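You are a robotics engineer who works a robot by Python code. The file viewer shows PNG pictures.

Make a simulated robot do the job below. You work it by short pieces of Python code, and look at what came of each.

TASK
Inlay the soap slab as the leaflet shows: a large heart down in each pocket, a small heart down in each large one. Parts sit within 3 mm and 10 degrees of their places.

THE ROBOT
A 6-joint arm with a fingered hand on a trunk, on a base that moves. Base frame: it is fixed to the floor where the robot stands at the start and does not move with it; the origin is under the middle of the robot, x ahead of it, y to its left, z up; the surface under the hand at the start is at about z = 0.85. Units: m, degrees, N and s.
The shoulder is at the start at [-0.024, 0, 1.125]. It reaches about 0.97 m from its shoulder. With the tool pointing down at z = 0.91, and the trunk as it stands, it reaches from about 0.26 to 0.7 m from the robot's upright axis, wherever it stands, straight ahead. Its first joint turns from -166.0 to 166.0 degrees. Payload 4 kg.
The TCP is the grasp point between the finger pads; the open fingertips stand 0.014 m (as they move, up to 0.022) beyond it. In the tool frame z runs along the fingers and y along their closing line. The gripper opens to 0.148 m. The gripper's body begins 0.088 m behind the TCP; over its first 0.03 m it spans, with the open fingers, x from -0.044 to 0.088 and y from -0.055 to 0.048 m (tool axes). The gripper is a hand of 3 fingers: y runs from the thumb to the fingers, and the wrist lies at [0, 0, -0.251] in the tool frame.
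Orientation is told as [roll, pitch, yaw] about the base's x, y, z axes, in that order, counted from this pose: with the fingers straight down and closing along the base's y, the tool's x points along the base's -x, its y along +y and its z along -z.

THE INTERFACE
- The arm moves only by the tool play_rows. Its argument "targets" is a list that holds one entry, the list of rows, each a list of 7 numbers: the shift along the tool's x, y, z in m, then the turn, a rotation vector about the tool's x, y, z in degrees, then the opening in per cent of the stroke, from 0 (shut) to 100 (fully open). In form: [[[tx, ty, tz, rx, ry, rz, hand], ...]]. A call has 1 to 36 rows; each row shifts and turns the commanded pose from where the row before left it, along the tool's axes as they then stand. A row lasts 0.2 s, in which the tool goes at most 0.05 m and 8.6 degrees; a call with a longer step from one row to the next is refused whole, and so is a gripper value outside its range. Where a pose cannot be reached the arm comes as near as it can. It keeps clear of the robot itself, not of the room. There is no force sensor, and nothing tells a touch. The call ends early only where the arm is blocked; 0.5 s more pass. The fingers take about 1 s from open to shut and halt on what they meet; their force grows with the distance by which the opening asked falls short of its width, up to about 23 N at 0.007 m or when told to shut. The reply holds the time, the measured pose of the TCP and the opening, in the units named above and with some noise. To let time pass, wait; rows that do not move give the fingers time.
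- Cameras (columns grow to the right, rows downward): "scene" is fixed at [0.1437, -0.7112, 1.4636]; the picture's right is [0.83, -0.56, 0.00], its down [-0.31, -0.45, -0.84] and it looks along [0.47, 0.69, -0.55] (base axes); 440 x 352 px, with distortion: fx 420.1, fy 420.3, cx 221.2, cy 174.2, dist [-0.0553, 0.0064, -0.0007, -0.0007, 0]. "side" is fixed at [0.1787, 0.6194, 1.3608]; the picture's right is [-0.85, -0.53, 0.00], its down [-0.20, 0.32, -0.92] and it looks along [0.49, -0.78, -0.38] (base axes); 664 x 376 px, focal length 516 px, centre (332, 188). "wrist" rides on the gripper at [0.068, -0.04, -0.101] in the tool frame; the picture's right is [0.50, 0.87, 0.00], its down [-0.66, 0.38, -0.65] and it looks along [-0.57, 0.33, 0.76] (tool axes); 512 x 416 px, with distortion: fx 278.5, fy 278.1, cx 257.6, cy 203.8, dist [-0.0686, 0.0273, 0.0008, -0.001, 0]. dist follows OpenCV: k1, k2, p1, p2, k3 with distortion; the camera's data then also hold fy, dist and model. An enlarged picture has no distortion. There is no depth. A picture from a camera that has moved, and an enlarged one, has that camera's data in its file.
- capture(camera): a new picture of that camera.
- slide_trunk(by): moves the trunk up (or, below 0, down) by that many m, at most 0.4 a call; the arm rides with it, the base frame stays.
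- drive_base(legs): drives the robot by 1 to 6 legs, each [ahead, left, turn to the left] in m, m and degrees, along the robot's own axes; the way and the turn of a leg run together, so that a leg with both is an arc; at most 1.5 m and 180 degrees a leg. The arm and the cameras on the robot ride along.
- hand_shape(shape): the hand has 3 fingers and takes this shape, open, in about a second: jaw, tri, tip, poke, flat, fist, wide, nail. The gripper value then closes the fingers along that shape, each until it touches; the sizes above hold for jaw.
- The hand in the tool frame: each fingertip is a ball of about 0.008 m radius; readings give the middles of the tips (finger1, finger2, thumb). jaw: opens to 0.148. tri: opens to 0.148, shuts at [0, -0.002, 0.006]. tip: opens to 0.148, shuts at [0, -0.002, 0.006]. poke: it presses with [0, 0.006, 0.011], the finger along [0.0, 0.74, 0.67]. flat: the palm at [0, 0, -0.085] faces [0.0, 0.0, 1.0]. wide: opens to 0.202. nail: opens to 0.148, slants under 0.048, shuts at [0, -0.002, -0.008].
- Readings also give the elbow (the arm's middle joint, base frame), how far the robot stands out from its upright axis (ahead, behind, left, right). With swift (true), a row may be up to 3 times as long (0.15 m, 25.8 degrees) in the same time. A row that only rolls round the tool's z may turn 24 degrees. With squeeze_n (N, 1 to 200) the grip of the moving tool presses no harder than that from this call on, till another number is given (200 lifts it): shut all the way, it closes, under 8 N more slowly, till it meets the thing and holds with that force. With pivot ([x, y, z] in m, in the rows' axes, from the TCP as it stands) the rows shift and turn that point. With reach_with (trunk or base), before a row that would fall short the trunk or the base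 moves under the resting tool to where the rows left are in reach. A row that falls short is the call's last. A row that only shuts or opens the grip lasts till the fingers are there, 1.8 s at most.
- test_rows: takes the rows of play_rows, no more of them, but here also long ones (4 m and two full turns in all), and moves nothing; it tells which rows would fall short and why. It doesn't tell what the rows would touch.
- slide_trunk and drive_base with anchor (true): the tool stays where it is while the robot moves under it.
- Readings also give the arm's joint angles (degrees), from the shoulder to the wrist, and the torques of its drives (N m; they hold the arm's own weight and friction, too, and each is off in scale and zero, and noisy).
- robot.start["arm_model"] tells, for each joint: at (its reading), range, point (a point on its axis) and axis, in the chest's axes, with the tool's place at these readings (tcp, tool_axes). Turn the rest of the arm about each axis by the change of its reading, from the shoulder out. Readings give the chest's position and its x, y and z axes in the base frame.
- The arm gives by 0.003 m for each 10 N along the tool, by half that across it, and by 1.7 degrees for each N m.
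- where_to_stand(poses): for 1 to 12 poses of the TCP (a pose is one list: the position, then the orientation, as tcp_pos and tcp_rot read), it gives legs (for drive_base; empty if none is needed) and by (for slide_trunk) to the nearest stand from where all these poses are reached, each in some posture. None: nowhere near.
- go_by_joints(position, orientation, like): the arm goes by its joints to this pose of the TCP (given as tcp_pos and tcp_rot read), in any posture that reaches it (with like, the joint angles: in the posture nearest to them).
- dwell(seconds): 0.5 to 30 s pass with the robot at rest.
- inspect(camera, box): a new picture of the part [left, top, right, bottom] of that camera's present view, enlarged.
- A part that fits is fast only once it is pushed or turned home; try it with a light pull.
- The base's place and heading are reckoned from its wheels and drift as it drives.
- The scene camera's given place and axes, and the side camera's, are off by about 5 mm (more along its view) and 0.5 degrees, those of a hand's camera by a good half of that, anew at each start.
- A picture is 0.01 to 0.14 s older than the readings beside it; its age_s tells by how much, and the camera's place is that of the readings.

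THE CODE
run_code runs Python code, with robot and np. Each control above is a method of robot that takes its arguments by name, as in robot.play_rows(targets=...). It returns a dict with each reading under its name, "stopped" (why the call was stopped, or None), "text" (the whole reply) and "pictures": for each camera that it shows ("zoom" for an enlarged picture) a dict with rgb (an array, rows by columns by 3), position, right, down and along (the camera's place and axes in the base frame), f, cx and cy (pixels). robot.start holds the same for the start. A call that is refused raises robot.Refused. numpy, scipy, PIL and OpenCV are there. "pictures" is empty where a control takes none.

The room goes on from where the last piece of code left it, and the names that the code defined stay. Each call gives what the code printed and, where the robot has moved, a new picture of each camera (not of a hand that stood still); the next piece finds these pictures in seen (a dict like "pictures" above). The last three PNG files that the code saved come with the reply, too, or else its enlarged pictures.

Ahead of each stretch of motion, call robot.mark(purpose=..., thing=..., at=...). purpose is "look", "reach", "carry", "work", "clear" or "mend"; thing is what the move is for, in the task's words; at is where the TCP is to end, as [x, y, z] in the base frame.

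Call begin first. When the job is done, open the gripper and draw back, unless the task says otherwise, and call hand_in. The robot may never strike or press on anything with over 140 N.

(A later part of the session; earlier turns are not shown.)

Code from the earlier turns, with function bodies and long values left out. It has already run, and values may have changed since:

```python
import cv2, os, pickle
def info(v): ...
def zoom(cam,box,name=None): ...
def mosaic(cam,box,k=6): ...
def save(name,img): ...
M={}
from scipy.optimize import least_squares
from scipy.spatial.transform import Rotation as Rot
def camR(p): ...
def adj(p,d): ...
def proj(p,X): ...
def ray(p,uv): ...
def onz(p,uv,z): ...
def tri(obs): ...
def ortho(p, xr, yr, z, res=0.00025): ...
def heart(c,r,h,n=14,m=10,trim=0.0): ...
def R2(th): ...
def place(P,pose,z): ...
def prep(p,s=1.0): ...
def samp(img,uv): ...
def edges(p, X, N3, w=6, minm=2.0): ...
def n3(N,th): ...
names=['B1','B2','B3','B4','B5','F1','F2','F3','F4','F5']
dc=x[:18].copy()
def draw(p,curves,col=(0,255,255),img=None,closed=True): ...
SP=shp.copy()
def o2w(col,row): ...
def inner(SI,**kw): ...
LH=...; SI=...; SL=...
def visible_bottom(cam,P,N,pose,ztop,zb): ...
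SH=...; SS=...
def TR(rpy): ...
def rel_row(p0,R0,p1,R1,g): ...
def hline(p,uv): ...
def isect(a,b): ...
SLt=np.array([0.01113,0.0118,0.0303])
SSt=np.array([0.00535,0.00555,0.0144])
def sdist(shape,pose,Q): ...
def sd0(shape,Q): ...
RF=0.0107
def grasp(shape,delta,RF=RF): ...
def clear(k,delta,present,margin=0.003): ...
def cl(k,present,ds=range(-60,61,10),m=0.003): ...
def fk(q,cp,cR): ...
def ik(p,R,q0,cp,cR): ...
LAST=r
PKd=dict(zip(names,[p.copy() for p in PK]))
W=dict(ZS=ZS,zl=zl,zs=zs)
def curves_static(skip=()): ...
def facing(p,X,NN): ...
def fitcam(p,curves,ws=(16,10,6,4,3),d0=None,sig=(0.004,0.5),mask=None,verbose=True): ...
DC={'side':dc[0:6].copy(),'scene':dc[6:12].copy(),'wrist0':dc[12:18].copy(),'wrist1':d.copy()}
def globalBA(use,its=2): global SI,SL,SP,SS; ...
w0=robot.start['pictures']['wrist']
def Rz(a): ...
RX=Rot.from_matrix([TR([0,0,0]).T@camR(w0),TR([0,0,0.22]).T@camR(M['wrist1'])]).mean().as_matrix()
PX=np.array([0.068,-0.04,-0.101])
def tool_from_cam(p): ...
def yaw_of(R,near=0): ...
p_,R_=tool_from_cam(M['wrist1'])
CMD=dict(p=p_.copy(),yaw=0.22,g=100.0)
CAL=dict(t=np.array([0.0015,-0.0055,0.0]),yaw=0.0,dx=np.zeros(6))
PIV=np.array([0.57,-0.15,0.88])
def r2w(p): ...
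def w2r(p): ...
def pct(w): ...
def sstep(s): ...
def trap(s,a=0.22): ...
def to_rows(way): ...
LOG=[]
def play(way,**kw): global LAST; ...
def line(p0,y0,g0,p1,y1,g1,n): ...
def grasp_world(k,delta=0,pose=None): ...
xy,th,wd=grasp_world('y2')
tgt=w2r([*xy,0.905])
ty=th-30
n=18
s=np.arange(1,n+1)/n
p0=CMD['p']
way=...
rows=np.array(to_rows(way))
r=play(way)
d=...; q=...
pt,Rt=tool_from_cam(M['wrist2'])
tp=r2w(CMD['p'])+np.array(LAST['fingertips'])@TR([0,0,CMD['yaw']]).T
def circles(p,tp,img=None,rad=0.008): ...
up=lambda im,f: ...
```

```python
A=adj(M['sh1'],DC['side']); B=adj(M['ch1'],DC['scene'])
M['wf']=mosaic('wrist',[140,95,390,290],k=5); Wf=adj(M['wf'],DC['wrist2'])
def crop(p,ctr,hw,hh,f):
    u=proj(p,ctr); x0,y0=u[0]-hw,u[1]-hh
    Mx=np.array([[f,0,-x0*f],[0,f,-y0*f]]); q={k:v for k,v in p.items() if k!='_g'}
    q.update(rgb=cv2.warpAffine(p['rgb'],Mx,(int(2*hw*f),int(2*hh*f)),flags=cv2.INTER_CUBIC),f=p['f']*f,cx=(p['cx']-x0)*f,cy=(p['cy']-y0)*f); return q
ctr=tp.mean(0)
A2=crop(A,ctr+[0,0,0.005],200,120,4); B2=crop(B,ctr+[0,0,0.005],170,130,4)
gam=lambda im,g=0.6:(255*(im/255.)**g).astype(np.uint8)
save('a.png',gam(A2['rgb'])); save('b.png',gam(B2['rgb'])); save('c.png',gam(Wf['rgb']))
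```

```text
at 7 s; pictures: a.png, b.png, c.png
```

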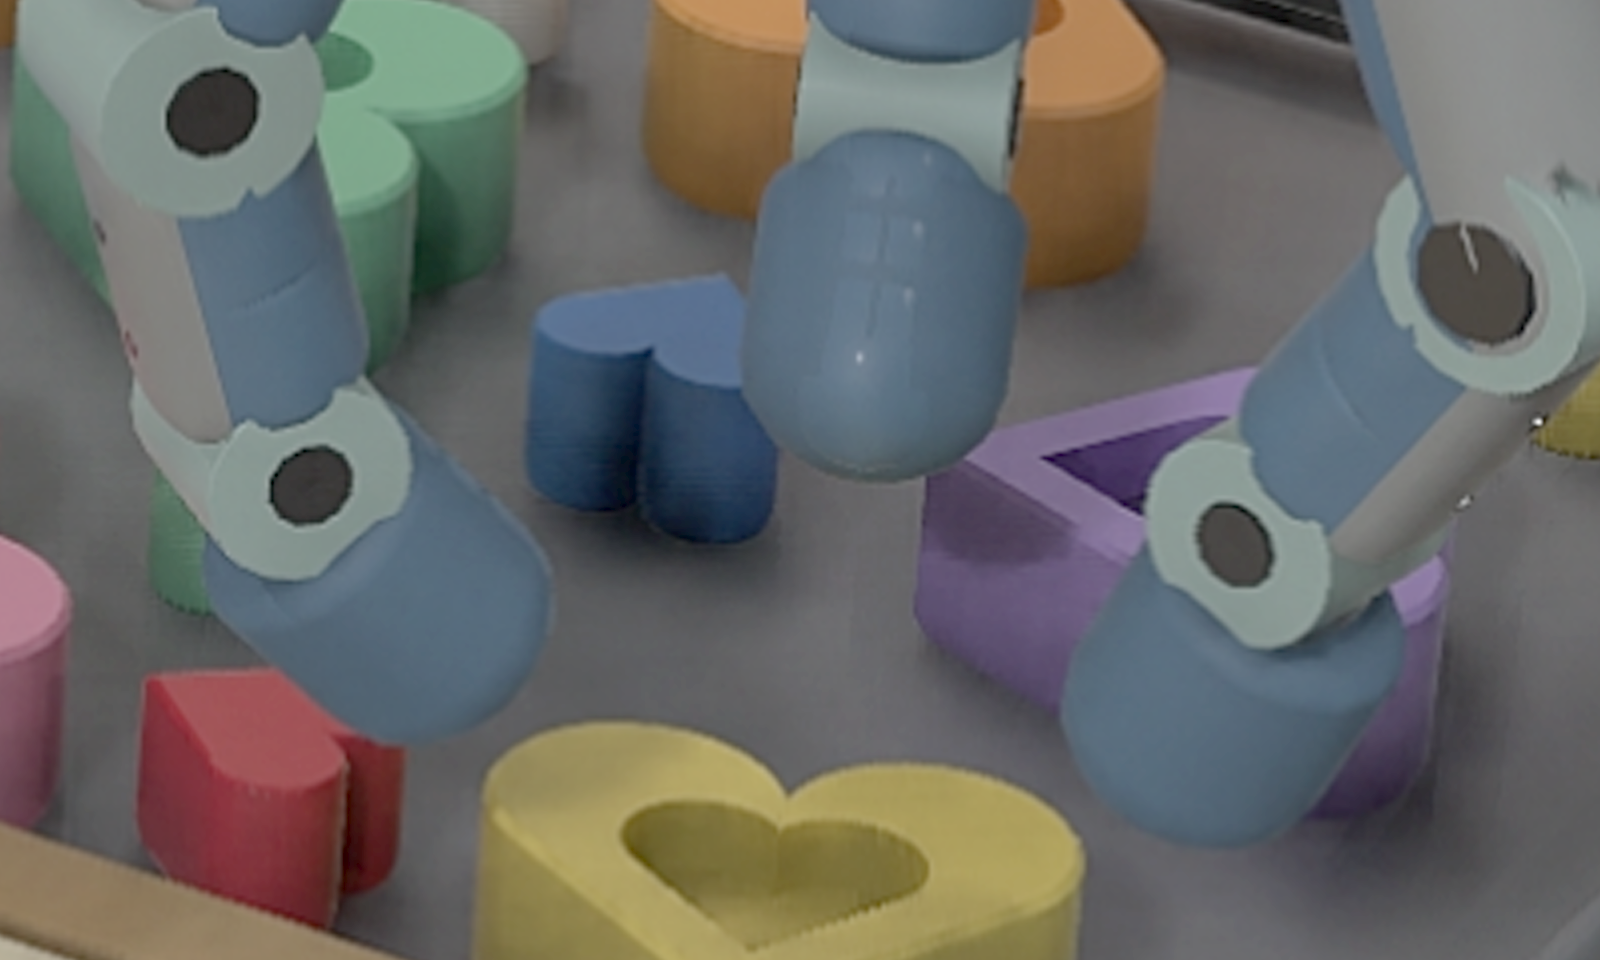

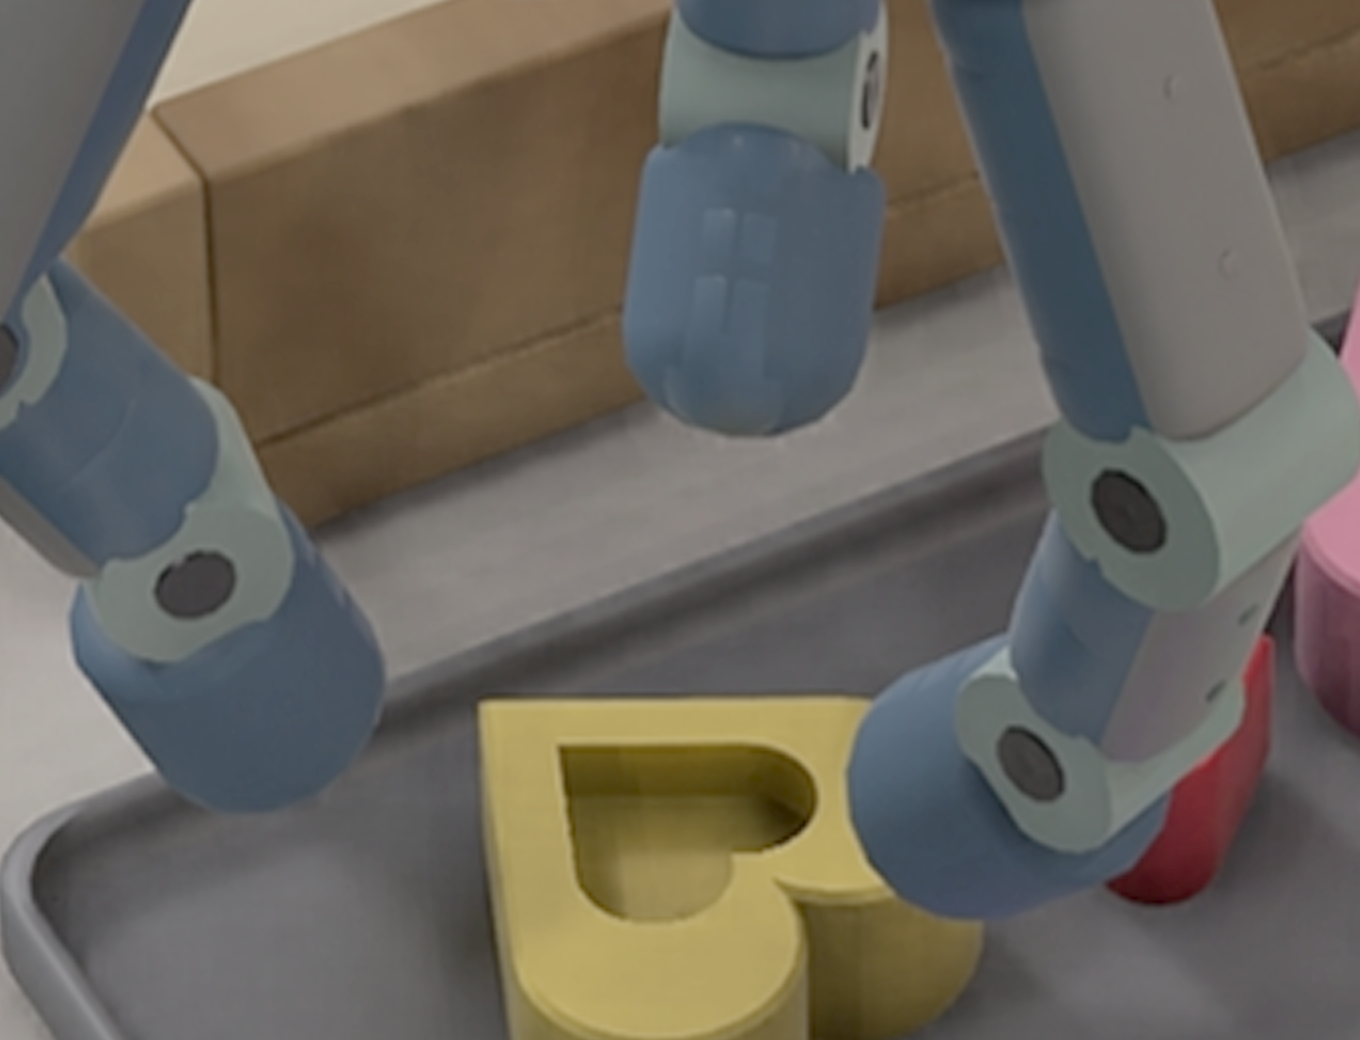

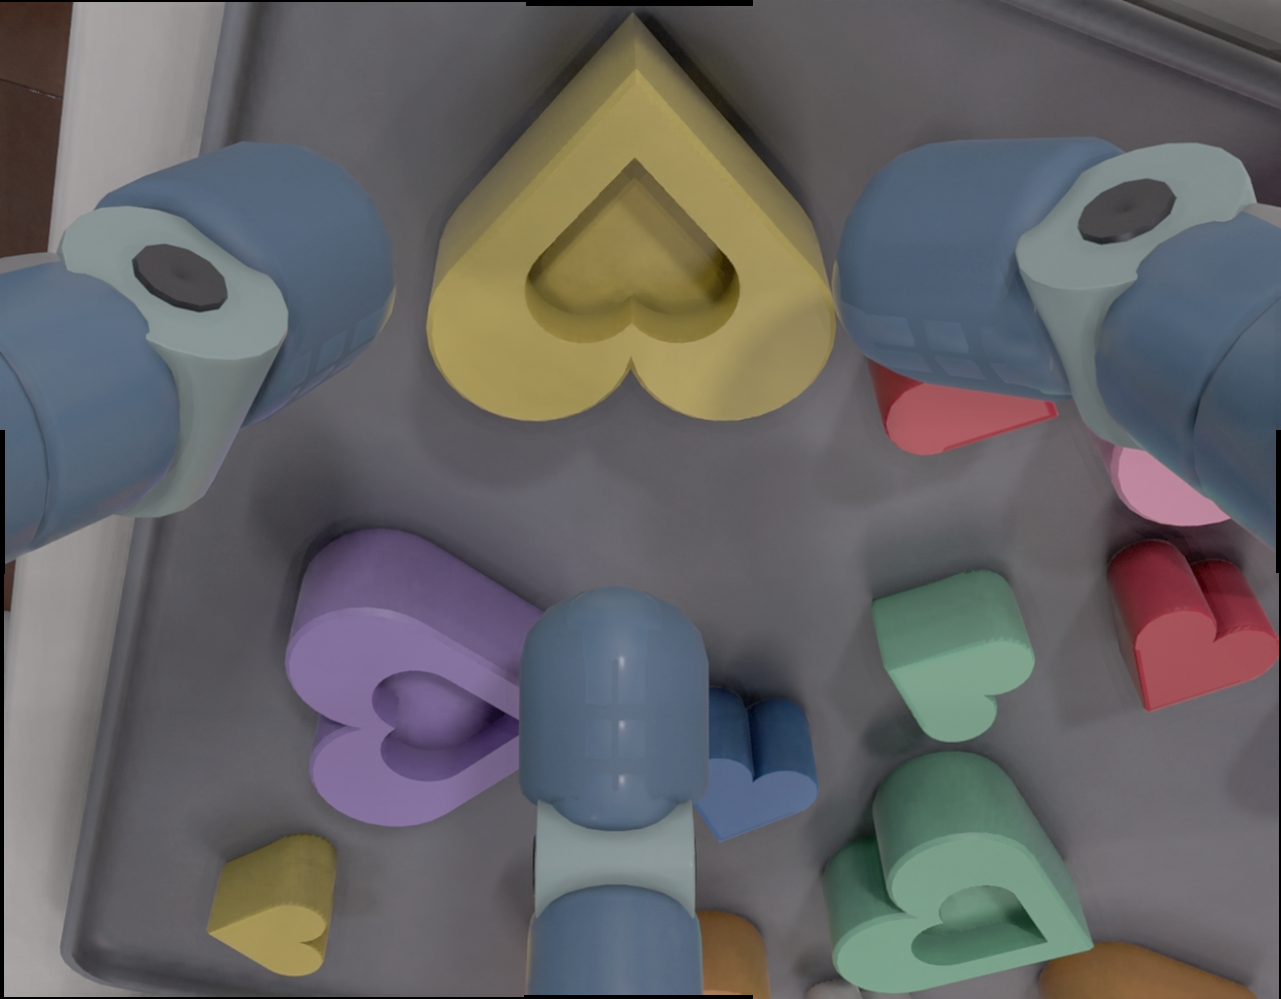

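```python
sil=[(A2,0,[(440,445),(500,510),(540,560),(553,600),(540,650),(505,700),(460,733),(415,744),(360,730),(300,688),(240,635)]),
(A2,1,[(755,250),(745,320),(745,380),(765,425),(810,465),(880,482),(940,470),(990,430),(1012,360),(1025,260)]),
(A2,2,[(1110,595),(1075,650),(1062,705),(1080,775),(1140,828),(1215,847),(1280,830),(1330,775),(1390,690)]),
(B2,2,[(110,710),(160,775),(210,803),(265,811),(320,790),(365,742),(386,680),(365,625),(320,555)]),
(B2,0,[(645,170),(630,260),(623,330),(640,385),(690,423),(750,437),(810,420),(852,385),(872,310),(883,200)]),
(B2,1,[(960,655),(900,680),(862,720),(847,775),(862,845),(910,895),(975,918),(1040,902),(1110,875)]),
(Wf,2,[(150,178),(240,143),(290,146),(340,170),(380,220),(396,280),(385,325),(340,370),(280,408)]),
(Wf,0,[(1080,138),(960,140),(905,152),(860,200),(835,265),(840,320),(875,358),(940,382),(1040,396)]),
(Wf,1,[(520,770),(520,680),(532,635),(570,598),(615,587),(660,598),(695,635),(709,680),(709,770)])]
FD=np.array([150.,30.,-90.])
ph=np.linspace(0,2*np.pi,48,endpoint=False); dirs=np.linspace(0,2*np.pi,180,endpoint=False); DD=np.c_[np.cos(dirs),np.sin(dirs)]
def core(c,az,tilt,a,L=0.03):
    e=np.array([np.cos(az),np.sin(az),0]); ax=np.sin(tilt)*e+np.cos(tilt)*np.array([0,0,1.]); u=np.cross([0,0,1.],e); v=np.cross(ax,u)
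    ring=c+a*(np.cos(ph)[:,None]*u+np.sin(ph)[:,None]*v); return np.r_[ring,ring+L*ax]
def fres(v,sil,yaw):
    r=[]
    for p,i,uvs in sil:
        K=core(v[3*i:3*i+3],np.radians(yaw+FD[i]),v[9],v[10])-p['position']
        for d in ray(p,np.array(uvs,float)):
            e1=np.cross(d,[0,0,1.]); e1/=np.linalg.norm(e1); e2=np.cross(d,e1); Q=K@np.c_[e1,e2]
            r.append((Q@DD.T).min(0).max()-v[11])
    return np.array(r)*1e3
s=least_squares(fres,np.r_[tp.ravel(),np.radians(45),0.002,0.008],args=(sil,CMD['yaw']),x_scale=1e-3,loss='soft_l1',f_scale=0.2,diff_step=1e-5)
v=s.x; print(np.std(s.fun),np.degrees(v[9]),v[10:]*1e3)
cs=v[:9].reshape(3,3); print(cs*1e3); tpr=CMD['p']+np.array(LAST['fingertips'])@TR([0,0,CMD['yaw']]).T
print('centre - reading',(cs.mean(0)-tpr.mean(0))*1e3,'centre-TCP',(cs.mean(0)-CMD['p'])*1e3,'rad',np.linalg.norm((cs-cs.mean(0))[:,:2],axis=1)*1e3,np.linalg.norm((tpr-tpr.mean(0))[:,:2],axis=1)*1e3)
print('az',np.degrees(np.arctan2(*(cs-cs.mean(0))[:,[1,0]].T))-CMD['yaw'],np.degrees(np.arctan2(*(tpr-tpr.mean(0))[:,[1,0]].T))-CMD['yaw'])
print('lowest rel TCP',(cs[:,2]-v[10]*np.sin(v[9])-v[11]-CMD['p'][2])*1e3,' inner point: radius',(np.linalg.norm((cs-cs.mean(0))[:,:2],axis=1)-v[10]*np.cos(v[9])-v[11])*1e3,'z rel TCP',(cs[:,2]+v[10]*np.sin(v[9])-CMD['p'][2])*1e3)
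print('grasp centre offset from heart target',(cs.mean(0)[:2]-xy)*1e3)
```

```text
0.7131163513241794 45.20416710978888 [1.14838603 9.09405405]
[[ 486.28260267 -167.04885548  897.19679892]
 [ 471.44730849 -223.2972407   897.334002  ]
 [ 430.00810495 -182.20890216  898.41396912]]
centre - reading [-0.93253448 -6.12793719 -1.15174332] centre-TCP [-0.63601398 -5.79316027 -7.35174332] rad [33.59194124 33.63563881 33.69840704] [31.365108   31.72948156 30.90064724]
az [150.08714397  30.25371741 270.10614176] [151.63738313  30.28243343 270.37084129]
lowest rel TCP [-17.7121751  -17.57497202 -16.49500491]  inner point: radius [23.68875438 23.73245195 23.79522017] z rel TCP [-6.98828111 -6.85107803 -5.77111091]
grasp centre offset from heart target [-2.13601398 -0.29316027]
at 7 s; pictures: none, as the robot has not moved
```

```python
for it in sil: print(it[1],fres(v,[it],CMD['yaw']).round(1))
for sub in (sil[:6],sil[:3]+sil[6:],sil[3:]):
    s2=least_squares(fres,v,args=(sub,CMD['yaw']),x_scale=1e-3,loss='soft_l1',f_scale=0.2,diff_step=1e-5); print(np.std(s2.fun).round(2),((s2.x[:9].reshape(3,3).mean(0)-CMD['p'])*1e3).round(2),np.degrees(s2.x[9]).round(1),s2.x[10:]*1e3)
print(info(M['wf']),info(M['wrist2']))
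for p in (A,B,Wf): fitcam(p,curves_static(),ws=(6,4,3),sig=(0.001,0.05))
```

```text
68.08390045166016, 88.5863037109375], [52.02880096435547, 68.54820251464844, 88.81060028076172], [52.527198791503906, 68.88960266113281, 88.9656982421875], [52.891998291015625, 68.90519714355469, 89.02559661865234], [53.14179992675781, 68.85030364990234, 89.1666030883789], [53.422298431396484, 68.95230102539062, 89.53160095214844], [53.67430114746094, 69.27010345458984, 89.94020080566406], [53.79159927368164, 69.69599914550781, 89.96600341796875], [53.9364013671875, 69.94129943847656, 89.70860290527344], [54.24679946899414, 69.99539947509766, 89.7217025756836], [54.65359878540039, 69.99980163574219, 90.01069641113281], [54.89250183105469, 69.99819946289062, 90.26799774169922], [54.899898529052734, 69.97810363769531, 90.55560302734375], [54.6328010559082, 69.87139892578125, 90.73259735107422], [54.090599060058594, 69.63749694824219, 90.5979995727539], [53.58470153808594, 69.54810333251953, 90.39830017089844], [53.278499603271484, 69.87259674072266, 90.48639678955078], [53.0453987121582, 70.20189666748047, 90.7177963256836], [52.94540023803711, 70.08049774169922, 90.82319641113281], [53.14899826049805, 69.61170196533203, 90.87799835205078], [53.592899322509766, 69.15039825439453, 90.87570190429688], [54.15169906616211, 68.81880187988281, 90.60800170898438], [54.907100677490234, 68.59110260009766, 89.91680145263672], [56.46260070800781, 68.92790222167969, 88.94840240478516], [60.40599822998047, 70.91519927978516, 88.45379638671875], [67.73979949951172, 75.40390014648438, 89.4021987915039], [76.39520263671875, 81.00289916992188, 90.94529724121094], [82.65190124511719, 84.78929901123047, 91.22840118408203], [85.3949966430664, 85.75420379638672, 90.0154037475586], [86.34100341796875, 85.4823989868164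, 88.79319763183594], [86.88529968261719, 85.30960083007812, 88.35479736328125], [87.0469970703125, 85.23660278320312, 88.24299621582031], [86.89350128173828, 85.122802734375, 88.12779998779297], [86.82720184326172, 85.14469909667969, 88.12909698486328], [86.91069793701172, 85.40789794921875, 88.25599670410156], [86.97039794921875, 85.80059814453125, 88.37689971923828], [86.9999008178711, 86.22419738769531, 88.5553970336914], [87.13719940185547, 86.65180206298828, 88.84919738769531], [87.48770141601562, 86.89399719238281, 89.16919708251953], [88.0176010131836, 87.00520324707031, 89.53949737548828], [88.59850311279297, 87.27189636230469, 90.07779693603516], [89.18499755859375, 87.76100158691406, 90.89289855957031], [89.75440216064453, 88.30970001220703, 91.63140106201172], [90.30229949951172, 88.96289825439453, 92.033203125], [90.99729919433594, 89.63700103759766, 92.43609619140625], [91.65969848632812, 90.11849975585938, 93.02220153808594], [92.03099822998047, 90.32720184326172, 93.56710052490234], [92.20690155029297, 90.45130157470703, 94.01270294189453], [92.23870086669922, 90.80509948730469, 94.2302017211914], [92.1948013305664, 91.39640045166016, 94.3198013305664], [92.30999755859375, 91.78060150146484, 94.48639678955078], [92.5386962890625, 91.78050231933594, 94.60269927978516], [92.6771011352539, 91.7051010131836, 94.71829986572266], [92.864501953125, 91.85050201416016, 94.88700103759766], [93.11720275878906, 92.07859802246094, 94.8739013671875], [93.46399688720703, 92.29949951171875, 94.85459899902344], [93.86669921875, 92.53500366210938, 94.95919799804688], [94.21759796142578, 92.7322998046875, 95.03150177001953], [94.57710266113281, 92.81060028076172, 95.0802993774414], [94.83580017089844, 92.85859680175781, 95.27549743652344], [94.75879669189453, 92.7979965209961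, 95.51170349121094], [94.32620239257812, 92.61830139160156, 95.48259735107422], [93.99400329589844, 92.62760162353516, 95.36309814453125], [94.22119903564453, 92.98190307617188, 95.48069763183594], [94.76200103759766, 93.3290023803711, 95.94889831542969], [95.26599884033203, 93.28340148925781, 96.42019653320312], [95.66829681396484, 93.14179992675781, 96.55500030517578], [95.73139953613281, 92.97630310058594, 96.45819854736328], [95.50240325927734, 92.69940185546875, 96.37920379638672], [95.33889770507812, 92.73719787597656, 96.39459991455078], [95.29759979248047, 93.20980072021484, 96.52670288085938], [95.23139953613281, 93.62190246582031, 96.63780212402344], [95.06710052490234, 93.627197265625, 96.49169921875], [94.81600189208984, 93.2405014038086, 96.17489624023438], [94.55110168457031, 92.61280059814453, 95.80500030517578], [94.5145034790039, 92.13960266113281, 95.62120056152344], [94.60320281982422, 91.90789794921875, 95.80139923095703], [94.54389953613281, 91.91519927978516, 96.16729736328125], [94.53060150146484, 92.28759765625, 96.48760223388672], [94.5344009399414, 92.67680358886719, 96.70179748535156], [94.3676986694336, 92.83260345458984, 96.76439666748047], [94.41439819335938, 93.07340240478516, 96.8656997680664], [94.92949676513672, 93.53359985351562, 97.02899932861328], [95.58439636230469, 93.88770294189453, 97.0553970336914], [95.9269027709961, 94.00240325927734, 97.01619720458984], [95.99849700927734, 94.03630065917969, 97.00420379638672], [96.0031967163086, 94.09819793701172, 97.00299835205078], [96.00540161132812, 94.13030242919922, 97.00160217285156], [96.05239868164062, 94.0625, 97.00340270996094], [96.26119995117188, 94.02749633789062, 97.01300048828125], [96.56079864501953, 94.17430114746094, 97.00170135498047], [96.6395034790039, 94.41130065917969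, 96.85749816894531], [96.47589874267578, 94.4448013305664, 96.46990203857422], [96.21080017089844, 94.30139923095703, 96.12149810791016], [95.9760971069336, 94.19259643554688, 96.20259857177734], [95.64769744873047, 94.0542984008789, 96.33190155029297], [95.15409851074219, 93.82659912109375, 96.2593994140625], [94.93920135498047, 93.58209991455078, 96.22090148925781], [95.23320007324219, 93.5280990600586, 96.13279724121094], [95.45800018310547, 93.51619720458984, 95.78559875488281], [95.31680297851562, 93.32279968261719, 95.3207015991211], [95.30000305175781, 93.32029724121094, 95.08809661865234], [95.59980010986328, 93.72489929199219, 95.1718978881836], [96.16100311279297, 94.54429626464844, 95.72730255126953], [97.11419677734375, 95.76439666748047, 96.83329772949219], [98.27660369873047, 97.01719665527344, 98.05870056152344], [99.58679962158203, 98.27629852294922, 99.32679748535156], [101.42150115966797, 99.84809875488281, 100.91490173339844], [104.12860107421875, 102.00830078125, 103.12120056152344], [108.25409698486328, 105.17179870605469, 106.44519805908203], [113.83319854736328, 109.3490982055664, 110.74099731445312], [119.21949768066406, 113.42019653320312, 114.59980010986328], [122.55400085449219, 115.92520141601562, 116.6989974975586], [123.7427978515625, 116.82620239257812, 117.19219970703125], [123.97029876708984, 117.19259643554688, 117.37779998779297], [124.09819793701172, 117.72679901123047, 117.8501968383789], [124.21089935302734, 118.3375015258789, 118.1541976928711], [124.1353988647461, 118.63919830322266, 117.97810363769531], [124.03150177001953, 118.50479888916016, 117.57890319824219], [124.00019836425781, 118.14939880371094, 117.23789978027344], [123.95980072021484, 117.73909759521484, 117.14849853515625], [123.78389739990234, 117.30239868164062, 117.23480224609375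], [123.4469985961914, 117.05039978027344, 117.23179626464844], [123.20369720458984, 117.04090118408203, 117.10600280761719], [123.2876968383789, 117.28459930419922, 116.98159790039062], [123.47730255126953, 117.677001953125, 116.77510070800781], [123.35990142822266, 117.8781967163086, 116.42060089111328], [123.10880279541016, 117.82749938964844, 116.13130187988281], [122.94640350341797, 117.61039733886719, 116.00810241699219], [122.28199768066406, 116.86280059814453, 115.50640106201172], [115.5781021118164, 110.46610260009766, 109.37799835205078], [86.45680236816406, 82.66680145263672, 81.92680358886719], [44.134700775146484, 42.207698822021484, 41.84349822998047]]]}
fitcam n 316 med 0.2 [-0.11  0.32 -0.11] [0.02 0.01 0.01]
fitcam n 178 med 0.16 [0.04 0.04 0.16] [ 0.   -0.01 -0.  ]
fitcam n 206 med 0.27 [-0.11 -0.04  0.02] [-0.    0.03  0.01]
at 7 s; pictures: none, as the robot has not moved
```

```python
def info(v): return {a:(np.round(b,4).tolist() if isinstance(b,np.ndarray) else b) if a!='rgb' else b.shape for a,b in v.items() if a!='_g'}
for it in sil: print(it[1],fres(v,[it],CMD['yaw']).round(1))
for sub in (sil[:6],sil[:3]+sil[6:],sil[3:]):
    s2=least_squares(fres,v,args=(sub,CMD['yaw']),x_scale=1e-3,loss='soft_l1',f_scale=0.2,diff_step=1e-5); print(np.std(s2.fun).round(2),((s2.x[:9].reshape(3,3).mean(0)-CMD['p'])*1e3).round(2),np.degrees(s2.x[9]).round(1),s2.x[10:]*1e3)
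print(info(M['wf']),info(M['wrist2']))
```

```text
0 [ 0.2 -0.3 -0.   0.3 -0.1 -0.2 -0.   0.1 -0.1  0.  -0.1]
1 [-0.1  0.1 -0.  -0.1  0.   0.   0.   0.2  0.3  0.1]
2 [ 0.1 -0.4 -0.2  0.1 -0.1  0.2  0.5 -1.3 -4.7]
2 [-2.8  0.   0.3  0.2  0.  -0.1  0.1 -0.8  0.7]
0 [-0.3 -0.   0.   0.1 -0.2  0.  -0.2  0.2  0.2 -0.1]
1 [-0.2 -0.1  0.1  0.1 -0.  -0.2  0.1  0.  -0.4]
2 [-2.6  0.2  0.3  0.  -0.1  0.2  0.1 -0.4  1.3]
0 [-0.2  0.2  0.3 -0.2  0.1  0.5  0.  -0.2 -0.2]
1 [-0.1  0.  -0.3 -0.2  0.2  0.  -0.2  0.3  0.2]
0.76 [-0.67 -5.82 -7.46] 45.2 [1.40779534 8.81161256]
0.53 [-0.59 -5.85 -7.31] 37.9 [0.74806396 9.56747631]
0.59 [-0.58 -5.77 -7.38] 45.4 [1.2251711 9.0277965]
{'position': [0.4421, -0.1085, 1.0059], 'right': [0.9652, 0.2616, 0.0009], 'down': [0.1969, -0.729, 0.6556], 'along': [0.1722, -0.6325, -0.7551], 'f': 1392.5, 'cx': np.float64(601.4327560795873), 'cy': np.float64(558.631190688019), 'age_s': 0.091, 'rgb': (999, 1281, 3), 'n': 9} {'position': [0.4421, -0.1085, 1.0059], 'right': [0.9652, 0.2616, 0.0009], 'down': [0.1969, -0.729, 0.6556], 'along': [0.1722, -0.6325, -0.7551], 'f': 835.5, 'cx': np.float64(617.5434782608695), 'cy': np.float64(519.0162669048227), 'age_s': 0.091, 'rgb': (919, 1418, 3), 'n': 9}
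at 7 s; pictures: none, as the robot has not moved
```

```python
def fres2(v,sil,yaw):
    r=[]
    for p,i,uvs in sil:
        vv=v[:12].copy(); vv[9]=v[9] if i==0 else v[11+i]
        r.append(fres(vv,[(p,i,uvs)],yaw))
    return np.concatenate(r)
s=least_squares(fres2,np.r_[v,v[9],v[9]],args=(sil,CMD['yaw']),x_scale=1e-3,loss='soft_l1',f_scale=0.2,diff_step=1e-5); v2=s.x
tl=v2[[9,12,13]]; cs=v2[:9].reshape(3,3); print(np.std(s.fun),np.degrees(tl),v2[10:12]*1e3,((cs-CMD['p'])*1e3).round(2),(cs.mean(0)-CMD['p'])*1e3)
print('lowest',(cs[:,2]-v2[10]*np.sin(tl)-v2[11]-CMD['p'][2])*1e3,'contact z',(cs[:,2]+v2[10]*np.sin(tl)-CMD['p'][2])*1e3)
W2=adj(M['wrist2'],DC['wrist2']); Cs={c:adj(M[c],DC[c]) for c in ('side','scene','wrist0','wrist1')}
def scanz(p,P,N,poses,zs_,sel):
    out=[]
    for z in zs_:
        tot=[]
        for po in poses:
            X=place(P,po,z); NN=n3(N,po[2]); m=sel(p,X,NN,po); uv=proj(p,X[m]); dz=proj(p,X[m]+[0,0,1e-3])-uv; dz/=np.linalg.norm(dz,axis=1,keepdims=True)
            tot+=list(np.linalg.norm(samp(prep(p),uv+0.7*dz)-samp(prep(p),uv-0.7*dz),axis=1))
        out.append(np.mean(tot))
    return zs_[int(np.argmax(out))],np.max(out),np.median(out)
zz=np.arange(0.849,0.858,0.0001)
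for nm,p in (('scene',Cs['scene']),('side',Cs['side']),('w2',W2)):
    P,N=heart(*SLt,trim=1); a=scanz(p,P,N,[LH[k] for k in ('v2','y2','g2','o1','o2')],zz,lambda p,X,NN,po:facing(p,X,NN)>0.6)
    P,N=heart(*SSt,trim=1); b=scanz(p,P,N,[SH[k] for k in ('gs','b2','ys','r4','w2')],zz,lambda p,X,NN,po:facing(p,X,NN)>0.6)
    P,N=inner(SI,trim=1); c_=scanz(p,P,N,[LH[k] for k in ('v2','y2','g2','o1','o2')],np.arange(0.859,0.867,0.0001),lambda p,X,NN,po:facing(p,X,NN)<-0.6)
    print(nm,np.round(a,4),np.round(b,4),np.round(c_,4))
for nm in ('scene','side','wrist0'):
    P,N=heart(*SP,trim=1); print(nm,np.round(scanz(Cs[nm],P,N,list(PKd.values()),np.arange(0.880,0.889,0.0001),lambda p,X,NN,po:facing(p,X,NN)<-0.6),4))
print(W)
```

```text
0.7116578703181549 [45.51078721 45.52864994 44.71882989] [1.14728954 9.09183674] [[ 23.06  18.01  -7.8 ]
 [  8.23 -38.23  -7.66]
 [-33.21   2.85  -6.6 ]] [-0.64081099 -5.78962763 -7.35208318]
lowest [-17.70872499 -17.5699631  -16.49749997] contact z [-6.97997592 -6.84071281 -5.79113253]
scene [0.8528 9.0005 4.1589] [ 0.8524 13.6517  4.4142] [ 0.8644 20.289   4.9166]
side [0.8525 8.5835 4.6951] [ 0.853  10.4334  5.4948] [ 0.8643 15.9161  9.6539]
w2 [0.853  8.7733 4.6534] [0.8528 7.8909 2.4699] [0.8624 6.4566 4.7695]
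scene [ 0.88   11.3001  5.3886]
side [ 0.8846 17.3413  3.6804]
wrist0 [0.8848 8.4243 4.3978]
{'ZS': np.float64(0.8924682133735057), 'zl': np.float64(0.8702103271703643), 'zs': np.float64(0.8671985660747631)}
at 7 s; pictures: none, as the robot has not moved
```

```python
CAL['t']=np.array([-0.00063,-0.0058,0.0]); ZF=0.8528; LOW=0.0177
tgt=w2r([*xy,ZF+0.003+LOW]); p0=CMD['p'].copy(); n=5; s=np.arange(1,n+1)/n
way=[(np.r_[p0[:2]+(tgt[:2]-p0[:2])*sstep(a/0.6),p0[2]+(tgt[2]-p0[2])*sstep(a)],CMD['yaw'],pct(0.046+(0.040-0.046)*float(sstep(a/0.8)))) for a in s]
way.append((tgt,CMD['yaw'],0.0))
r=play(way,squeeze_n=8); print(r['text'])
M['g1w']=mosaic('wrist',[130,120,400,320],k=4); save('a.png',gam(M['g1w']['rgb']))
M['g1s']=mosaic('side',[380,222,490,284],k=6); save('b.png',gam(up(M['g1s']['rgb'],2)))
M['g1c']=mosaic('scene',[175,222,248,280],k=6); save('c.png',gam(up(M['g1c']['rgb'],2)))
```

```text
t 9.2 err mm [0.7 1.3 0.1] tilt [0.1, 0.0] yaw err 0.07 width 0.0311 j7 22.0
t: 9.2
tcp_pos: [0.466, -0.1835, 0.8736]
tcp_rot: [0.1, 0.0, -104.9]
grip_width: 0.0311
shape: jaw
fingertips: [[0.0171, 0.0105, 0.0049], [-0.0192, 0.0104, 0.0045], [-0.0001, -0.022, 0.0052]]
joint angles: [-5.2, 23.2, 0.0, 126.6, -1.9, 22.5, 22.0]
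joint torques: [0.05, -11.16, 0.06, -5.14, -0.04, 0.02, 0.05]
elbow: [0.2964, -0.2026, 1.4268]
joints allow a turn about the tool's z of: [150.0, -190.0]
trunk travel left (down, up): [-0.275, 0.042]
robot x, y, heading: [0.0993, -0.2238, 0.1]
stands out: [0.418, 0.278, 0.361, 0.26]
chest position: [0.0447, -0.2226, 1.1289]
chest axes: [[0.9912, 0.0041, -0.1322], [-0.0041, 1.0, 0.0], [0.1322, 0.0005, 0.9912]]
at 9 s; pictures: scene, wrist, side, a.png, b.png, c.png
```

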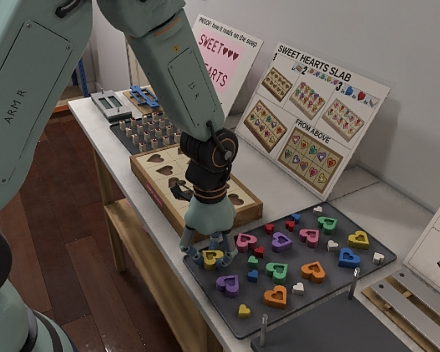

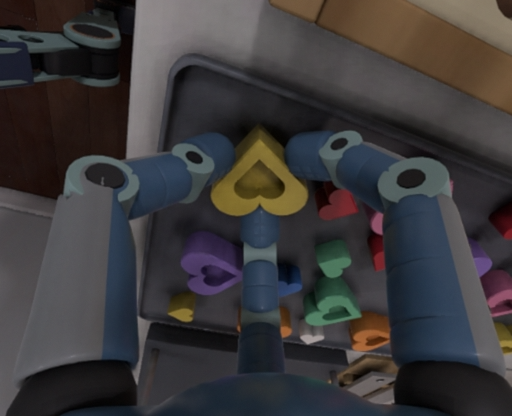

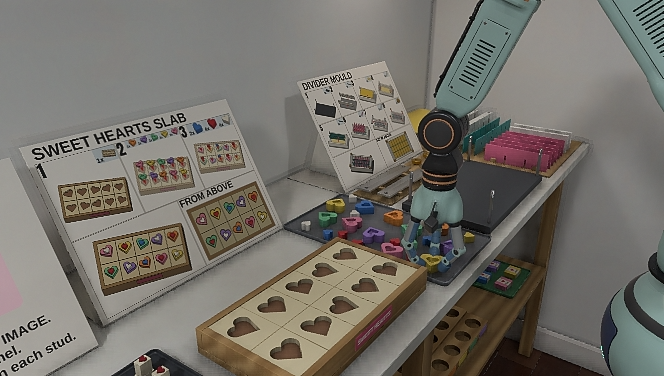

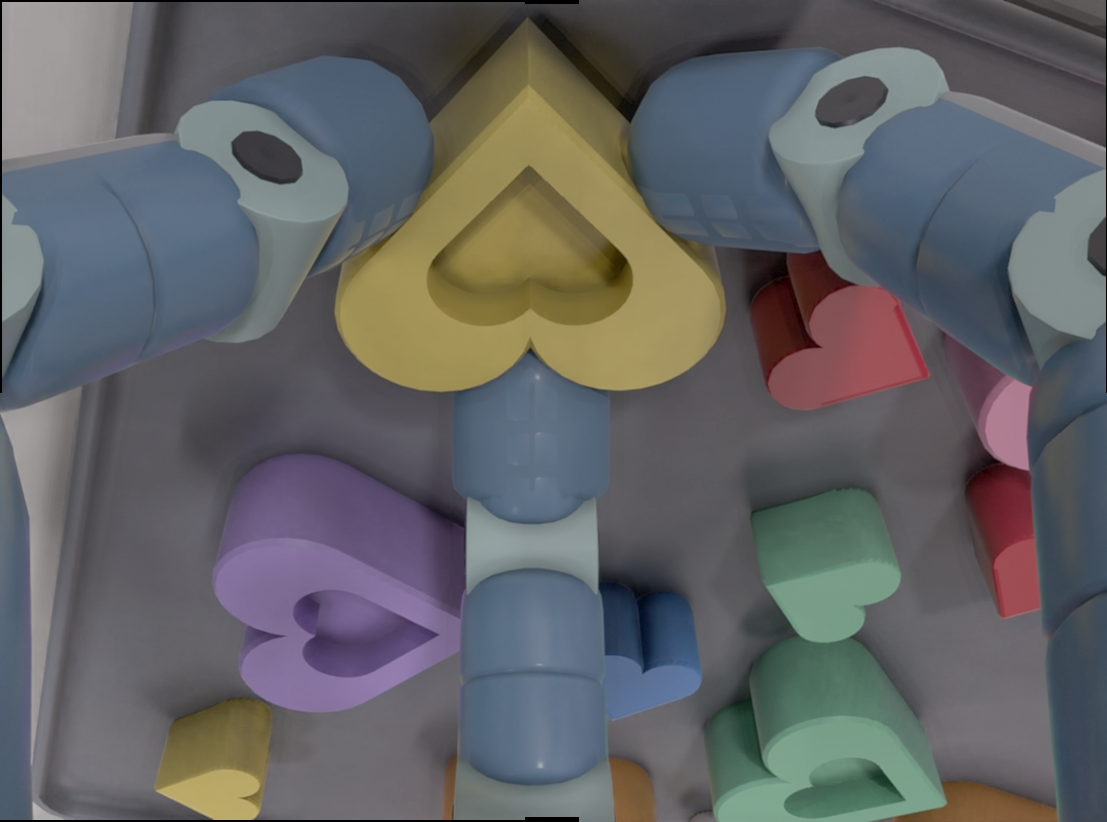

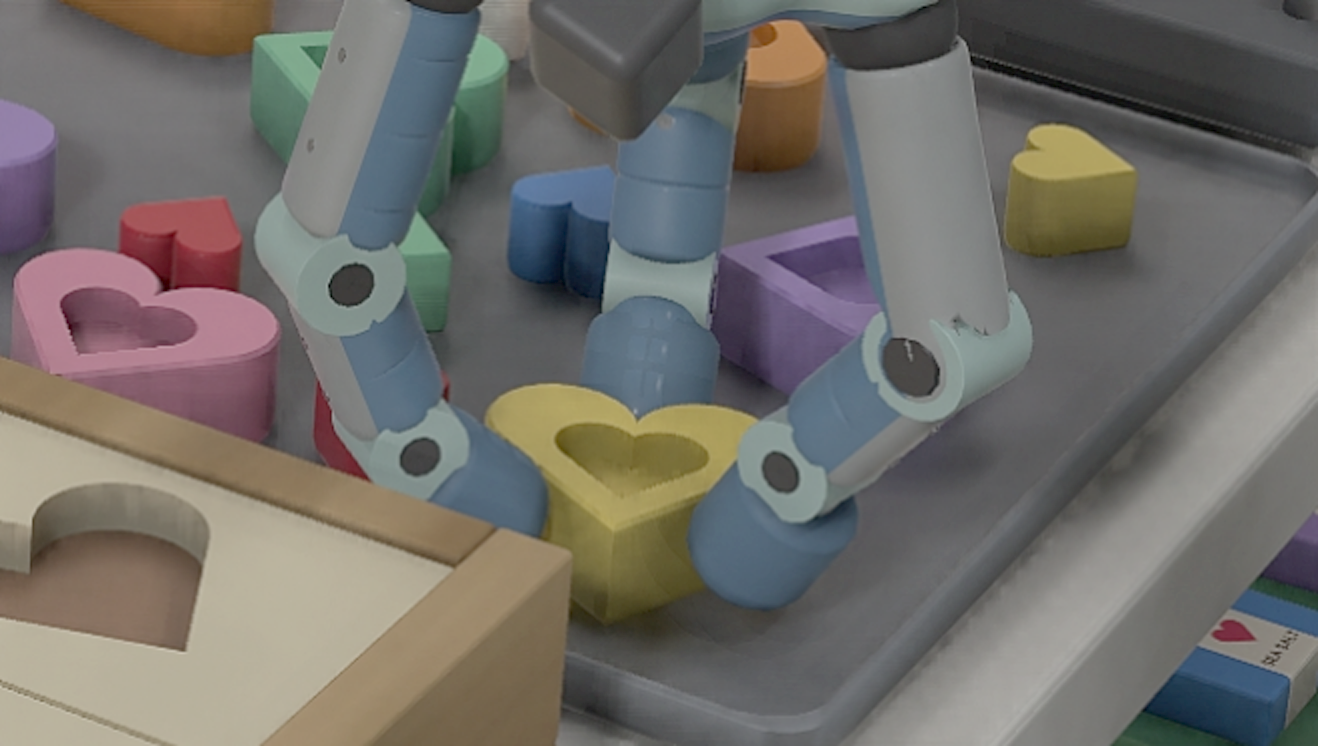

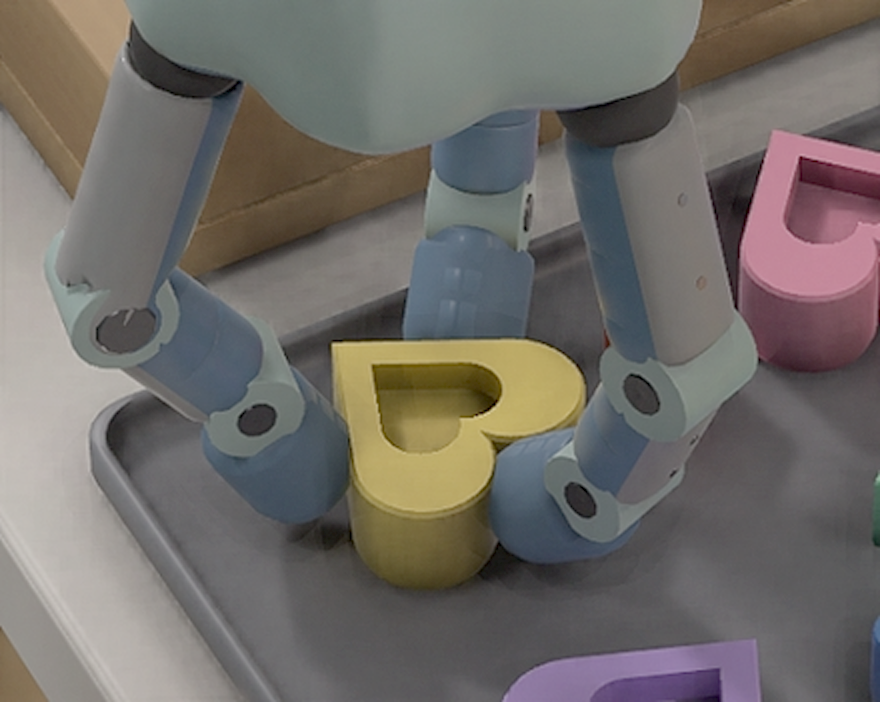

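```python
HL=0.0174; HS=0.0144
COL={'y':(150,130,50),'g':(70,130,90),'p':(160,80,105),'v':(110,75,145),'o':(165,95,45),'r':(130,30,38),'b':(42,80,130),'w':(160,152,148)}
def chroma(c): c=np.asarray(c,float)+4; return c/c.sum(-1,keepdims=True)
def model_pts(large):
    out=[]
    if large:
        P,N=heart(*SL,trim=1,n=18,m=14); out.append(('top',np.c_[P,0*P[:,0]],N))
        P,N=inner(SI,trim=1,n=12,m=10); out.append(('in',np.c_[P,0*P[:,0]],N))
        P,N=heart(*SLt,trim=1,n=18,m=14); out.append(('bot',np.c_[P,0*P[:,0]-HL],N))
    else:
        P,N=heart(*SS,trim=1,n=14,m=12); out.append(('top',np.c_[P,0*P[:,0]],N))
        P,N=heart(*SSt,trim=1,n=14,m=12); out.append(('bot',np.c_[P,0*P[:,0]-HS],N))
    kind=np.concatenate([[o[0]]*len(o[1]) for o in out]); return kind,np.vstack([o[1] for o in out]),np.vstack([np.c_[o[2],0*o[2][:,0]] for o in out])
def R6(v): return Rot.from_rotvec([v[3],v[4],0]).as_matrix()@Rot.from_rotvec([0,0,v[5]]).as_matrix()
def fitheart(views,k,v0,ws=(3.0,2.0,1.0,0.6,0.5),tilt=2.0,zsig=0.002,bottom=True,verbose=True,tol=0.11):
    large=k in LH; kind,P,N=model_pts(large); v=np.array(v0,float); col=chroma(COL[k[0]])
    for wmm in ws:
        X=P@R6(v).T+v[:3]; NN=N@R6(v).T; ob=[]
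        for p in views:
            sc=p['f']/((v[:3]-p['position'])@p['along'])*1e-3; w=max(3,wmm*sc)
            e,n,ok,g=edges(p,X,NN,w=w,minm=1.5); fc=facing(p,X,NN)
            ok&=np.where(kind=='top',fc<0.1,np.where(kind=='bot',(fc>0.45)&bottom,True))
            side=np.where(kind=='in',1,-1)[:,None]
            ok&=np.linalg.norm(chroma(samp(prep(p),e+side*n*max(2.5,0.5*sc)))-col,axis=1)<tol
            ok&=(kind!='in')|(np.linalg.norm(chroma(samp(prep(p),e-side*n*max(2.5,0.5*sc)))-col,axis=1)<tol*1.6)
            ob.append((p,e,n,ok,sc))
        def f(v):
            X=P@R6(v).T+v[:3]
            return np.concatenate([((proj(p,X[ok])-e[ok])*n[ok]).sum(1)/sc/0.1*np.where(kind[ok]=='bot',0.5,1) for p,e,n,ok,sc in ob]+[v[3:5]/np.radians(tilt),[(v[2]-v0[2])/zsig]])
        s=least_squares(f,v,loss='cauchy',f_scale=max(1,wmm*2),x_scale=[1e-3]*3+[0.03]*3); v=s.x
    cov=np.linalg.inv(s.jac.T@s.jac); sd=np.sqrt(np.diag(cov))
    if verbose: print(k,'pos',(v[:3]*1e3).round(2),'tilt',np.degrees(v[3:5]).round(1),'yaw',np.degrees(v[5]).round(2),'n',[int(o[3].sum()) for o in ob],'med mm',(np.median(abs(s.fun))*0.1).round(3),'sd',(sd[:3]*1e3).round(2),np.degrees(sd[3:]).round(1))
    return v
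def hcurves(k,v):
    large=k in LH; out=[]
    for (P,_),z in ([(heart(*SL,n=24),0),(inner(SI,n=16),0),(heart(*SLt,n=24),-HL)] if large else [(heart(*SS,n=20),0),(heart(*SSt,n=20),-HS)]):
        out.append(np.c_[P,np.full(len(P),z)]@R6(v).T+v[:3])
    return out
qw,d=fitcam(M['g1w'],curves_static(skip=names+['y2']),ws=(10,6,4,3),d0=DC['wrist2'],sig=(0.02,1))
print((qw['position']-M['g1w']['position'])*1e3,np.degrees(Rot.from_matrix(camR(qw)@camR(M['g1w']).T).as_rotvec()))
qs,qc=adj(M['g1s'],DC['side']),adj(M['g1c'],DC['scene'])
v0=[*LH['y2'][:2],W['zl'],0,0,LH['y2'][2]]; print(np.array(v0[:3])*1e3,np.degrees(v0[5]))
for vs in ([qw],[qs,qc],[qw,qs,qc]): vh=fitheart(vs,'y2',v0)
save('a.png',gam(draw(qw,hcurves('y2',vh))))
```

```text
fitcam n 147 med 0.23 [-3.79  4.59  6.1 ] [-0.22  0.23  0.  ]
[-1.68608506 -8.19671377 -1.59857574] [-0.1647338  -0.22820297  0.15221796]
[ 466.55654311 -197.41416537  870.21032717] -74.96708363162642
y2 pos [ 466.83 -197.65  871.14] tilt [ 0.9 -0.1] yaw -74.0 n [73] med mm 0.036 sd [0.06 0.18 0.24] [0.3 0.2 0.2]
y2 pos [ 467.03 -197.79  870.97] tilt [0.4 0.1] yaw -74.13 n [76, 86] med mm 0.047 sd [0.03 0.03 0.02] [0.1 0.1 0.2]
y2 pos [ 466.97 -197.82  870.96] tilt [0.5 0.1] yaw -74.15 n [73, 74, 85] med mm 0.069 sd [0.03 0.03 0.02] [0.1 0.1 0.1]
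at 9 s; pictures: a.png
```

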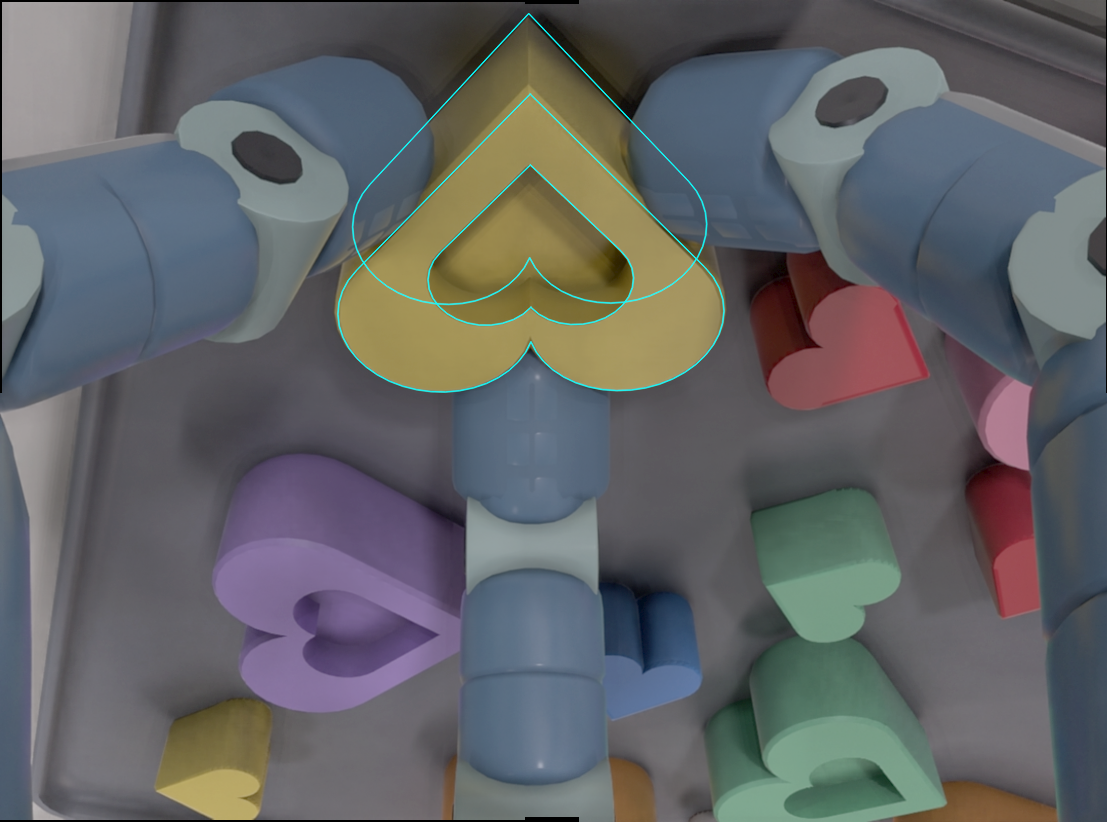

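```python
def pinfit(obs,ctr,yaw,x0):
    def f(v):
        r=[]
        for p,i,uv in obs:
            az=np.radians(yaw+FD[i]); e=np.array([np.cos(az),np.sin(az),0]); u=np.cross([0,0,1.],e); sg=np.sign((p['position']-ctr)@u)
            r+=list(proj(p,ctr+v[0]*e+[0,0,v[1]]+sg*v[2]*u)-uv)
        return r
    s=least_squares(f,x0,x_scale=1e-3); return (s.x*1e3).round(1),np.round(s.fun).astype(int)
c45=r2w(LOG[0][0]['p']); c31=r2w(CMD['p']); yw=CMD['yaw']
print('45 DIP',pinfit([(A2,0,(311,485)),(A2,2,(1234,544)),(B2,2,(196,584)),(B2,1,(1030,763)),(Wf,2,(180,276)),(Wf,0,(1127,210))],c45,yw,[.045,.005,.009]))
print('45 PIP',pinfit([(A2,0,(212,112)),(A2,2,(1476,283)),(B2,1,(1128,510))],c45,yw,[.06,.03,.009]))
h=lambda a:np.array(a)/2
print('31 DIP',pinfit([(qs,0,h((419,457))),(qs,2,h((779,471))),(qc,2,h((257,419))),(qc,1,h((580,499))),(qw,2,(266,156)),(qw,0,(852,101))],c31,yw,[.045,.005,.009]))
print('31 PIP',pinfit([(qs,0,h((351,284))),(qs,2,h((911,368))),(qc,2,h((125,330))),(qc,1,h((641,393)))],c31,yw,[.06,.03,.009]))
def fres3(v,sil,yaw):
    r=[]
    for p,i,uvs in sil:
        vv=v[:12].copy(); vv[9]=v[9] if i==0 else v[11+i]
        K=core(vv[3*i:3*i+3],np.radians(yaw+FD[i]),vv[9],vv[10],L=0.016)-p['position']
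        for d in ray(p,np.array(uvs,float)):
            e1=np.cross(d,[0,0,1.]); e1/=np.linalg.norm(e1); e2=np.cross(d,e1); r.append(((K@np.c_[e1,e2])@DD.T).min(0).max()-vv[11])
    return np.array(r)*1e3
s=least_squares(fres3,np.r_[v[:9],0.7,0.002,0.008,0.7,0.6],args=(sil,yw),x_scale=[1e-3]*9+[.1,1e-3,1e-3,.1,.1],loss='soft_l1',f_scale=0.3); v2=s.x
tl=v2[[9,12,13]]; cs=v2[:9].reshape(3,3); print(np.std(s.fun),np.degrees(tl),v2[10:12]*1e3,((cs-c45)*1e3).round(2))
print('lowest',(cs[:,2]-v2[10]*np.sin(tl)-v2[11]-c45[2])*1e3,'contact z',(cs[:,2]+v2[10]*np.sin(tl)-c45[2])*1e3)
```

```text
45 DIP (array([43.5, 10.7,  8.1]), array([ 36, -28,  30,  43, -35,  29, -28, -36, -31, -30, -33,  37]))
45 PIP (array([56.6, 40.9,  7.8]), array([ -8,  -1, -17,  -2,  10,   1]))
31 DIP (array([35.6,  9.8,  8.7]), array([ 11, -10,   8,  10, -10,   8, -10, -10, -27, -29, -27,  28]))
31 PIP (array([52.3, 38.1,  8.4]), array([-2,  0, -1, -1,  2, -1,  1,  3]))
0.1713716236446124 [44.53713687 43.45148179 24.73647569] [1.24150611 9.02348834] [[ 23.7   23.82  -7.84]
 [  8.88 -32.49  -7.75]
 [-33.     8.75  -6.96]]
lowest [-17.73439122 -17.62665775 -16.50483112] contact z [-6.96938908 -6.8955024  -6.44233783]
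at 9 s; pictures: none, as the robot has not moved
```

```python
for nm,obs,c in [('45 DIP',[(A2,0,(311,485)),(A2,2,(1234,544)),(B2,2,(196,584)),(B2,1,(1030,763)),(Wf,2,(180,276)),(Wf,0,(1127,210))],c45),
 ('31 DIP',[(qs,0,h((419,457))),(qs,2,h((779,471))),(qc,2,h((257,419))),(qc,1,h((580,499))),(qw,2,(266,156)),(qw,0,(852,101))],c31)]:
    print(nm,'fingers',pinfit([o for o in obs if o[1]<2],c,yw,[.045,.005,.009]),'thumb',pinfit([o for o in obs if o[1]==2],c,yw,[.045,.005,.009]))
print('open',[tri([(adj(M['side_hand'],DC['side']),a),(adj(M['scene_hand'],DC['scene']),b)]) for a,b in []])
```

```text
45 DIP fingers (array([46.5,  8.9,  8.4]), array([-2, -1, -2,  2,  0,  2])) thumb (array([40.8, 13.3,  8.5]), array([-1,  0, -1,  0,  0,  1]))
31 DIP fingers (array([38.7,  6.5,  8.1]), array([ 0,  0, -2,  1,  0,  1])) thumb (array([32.6, 12.1,  8.7]), array([ 1,  0, -1,  0,  0,  0]))
open []
at 9 s; pictures: none, as the robot has not moved
```

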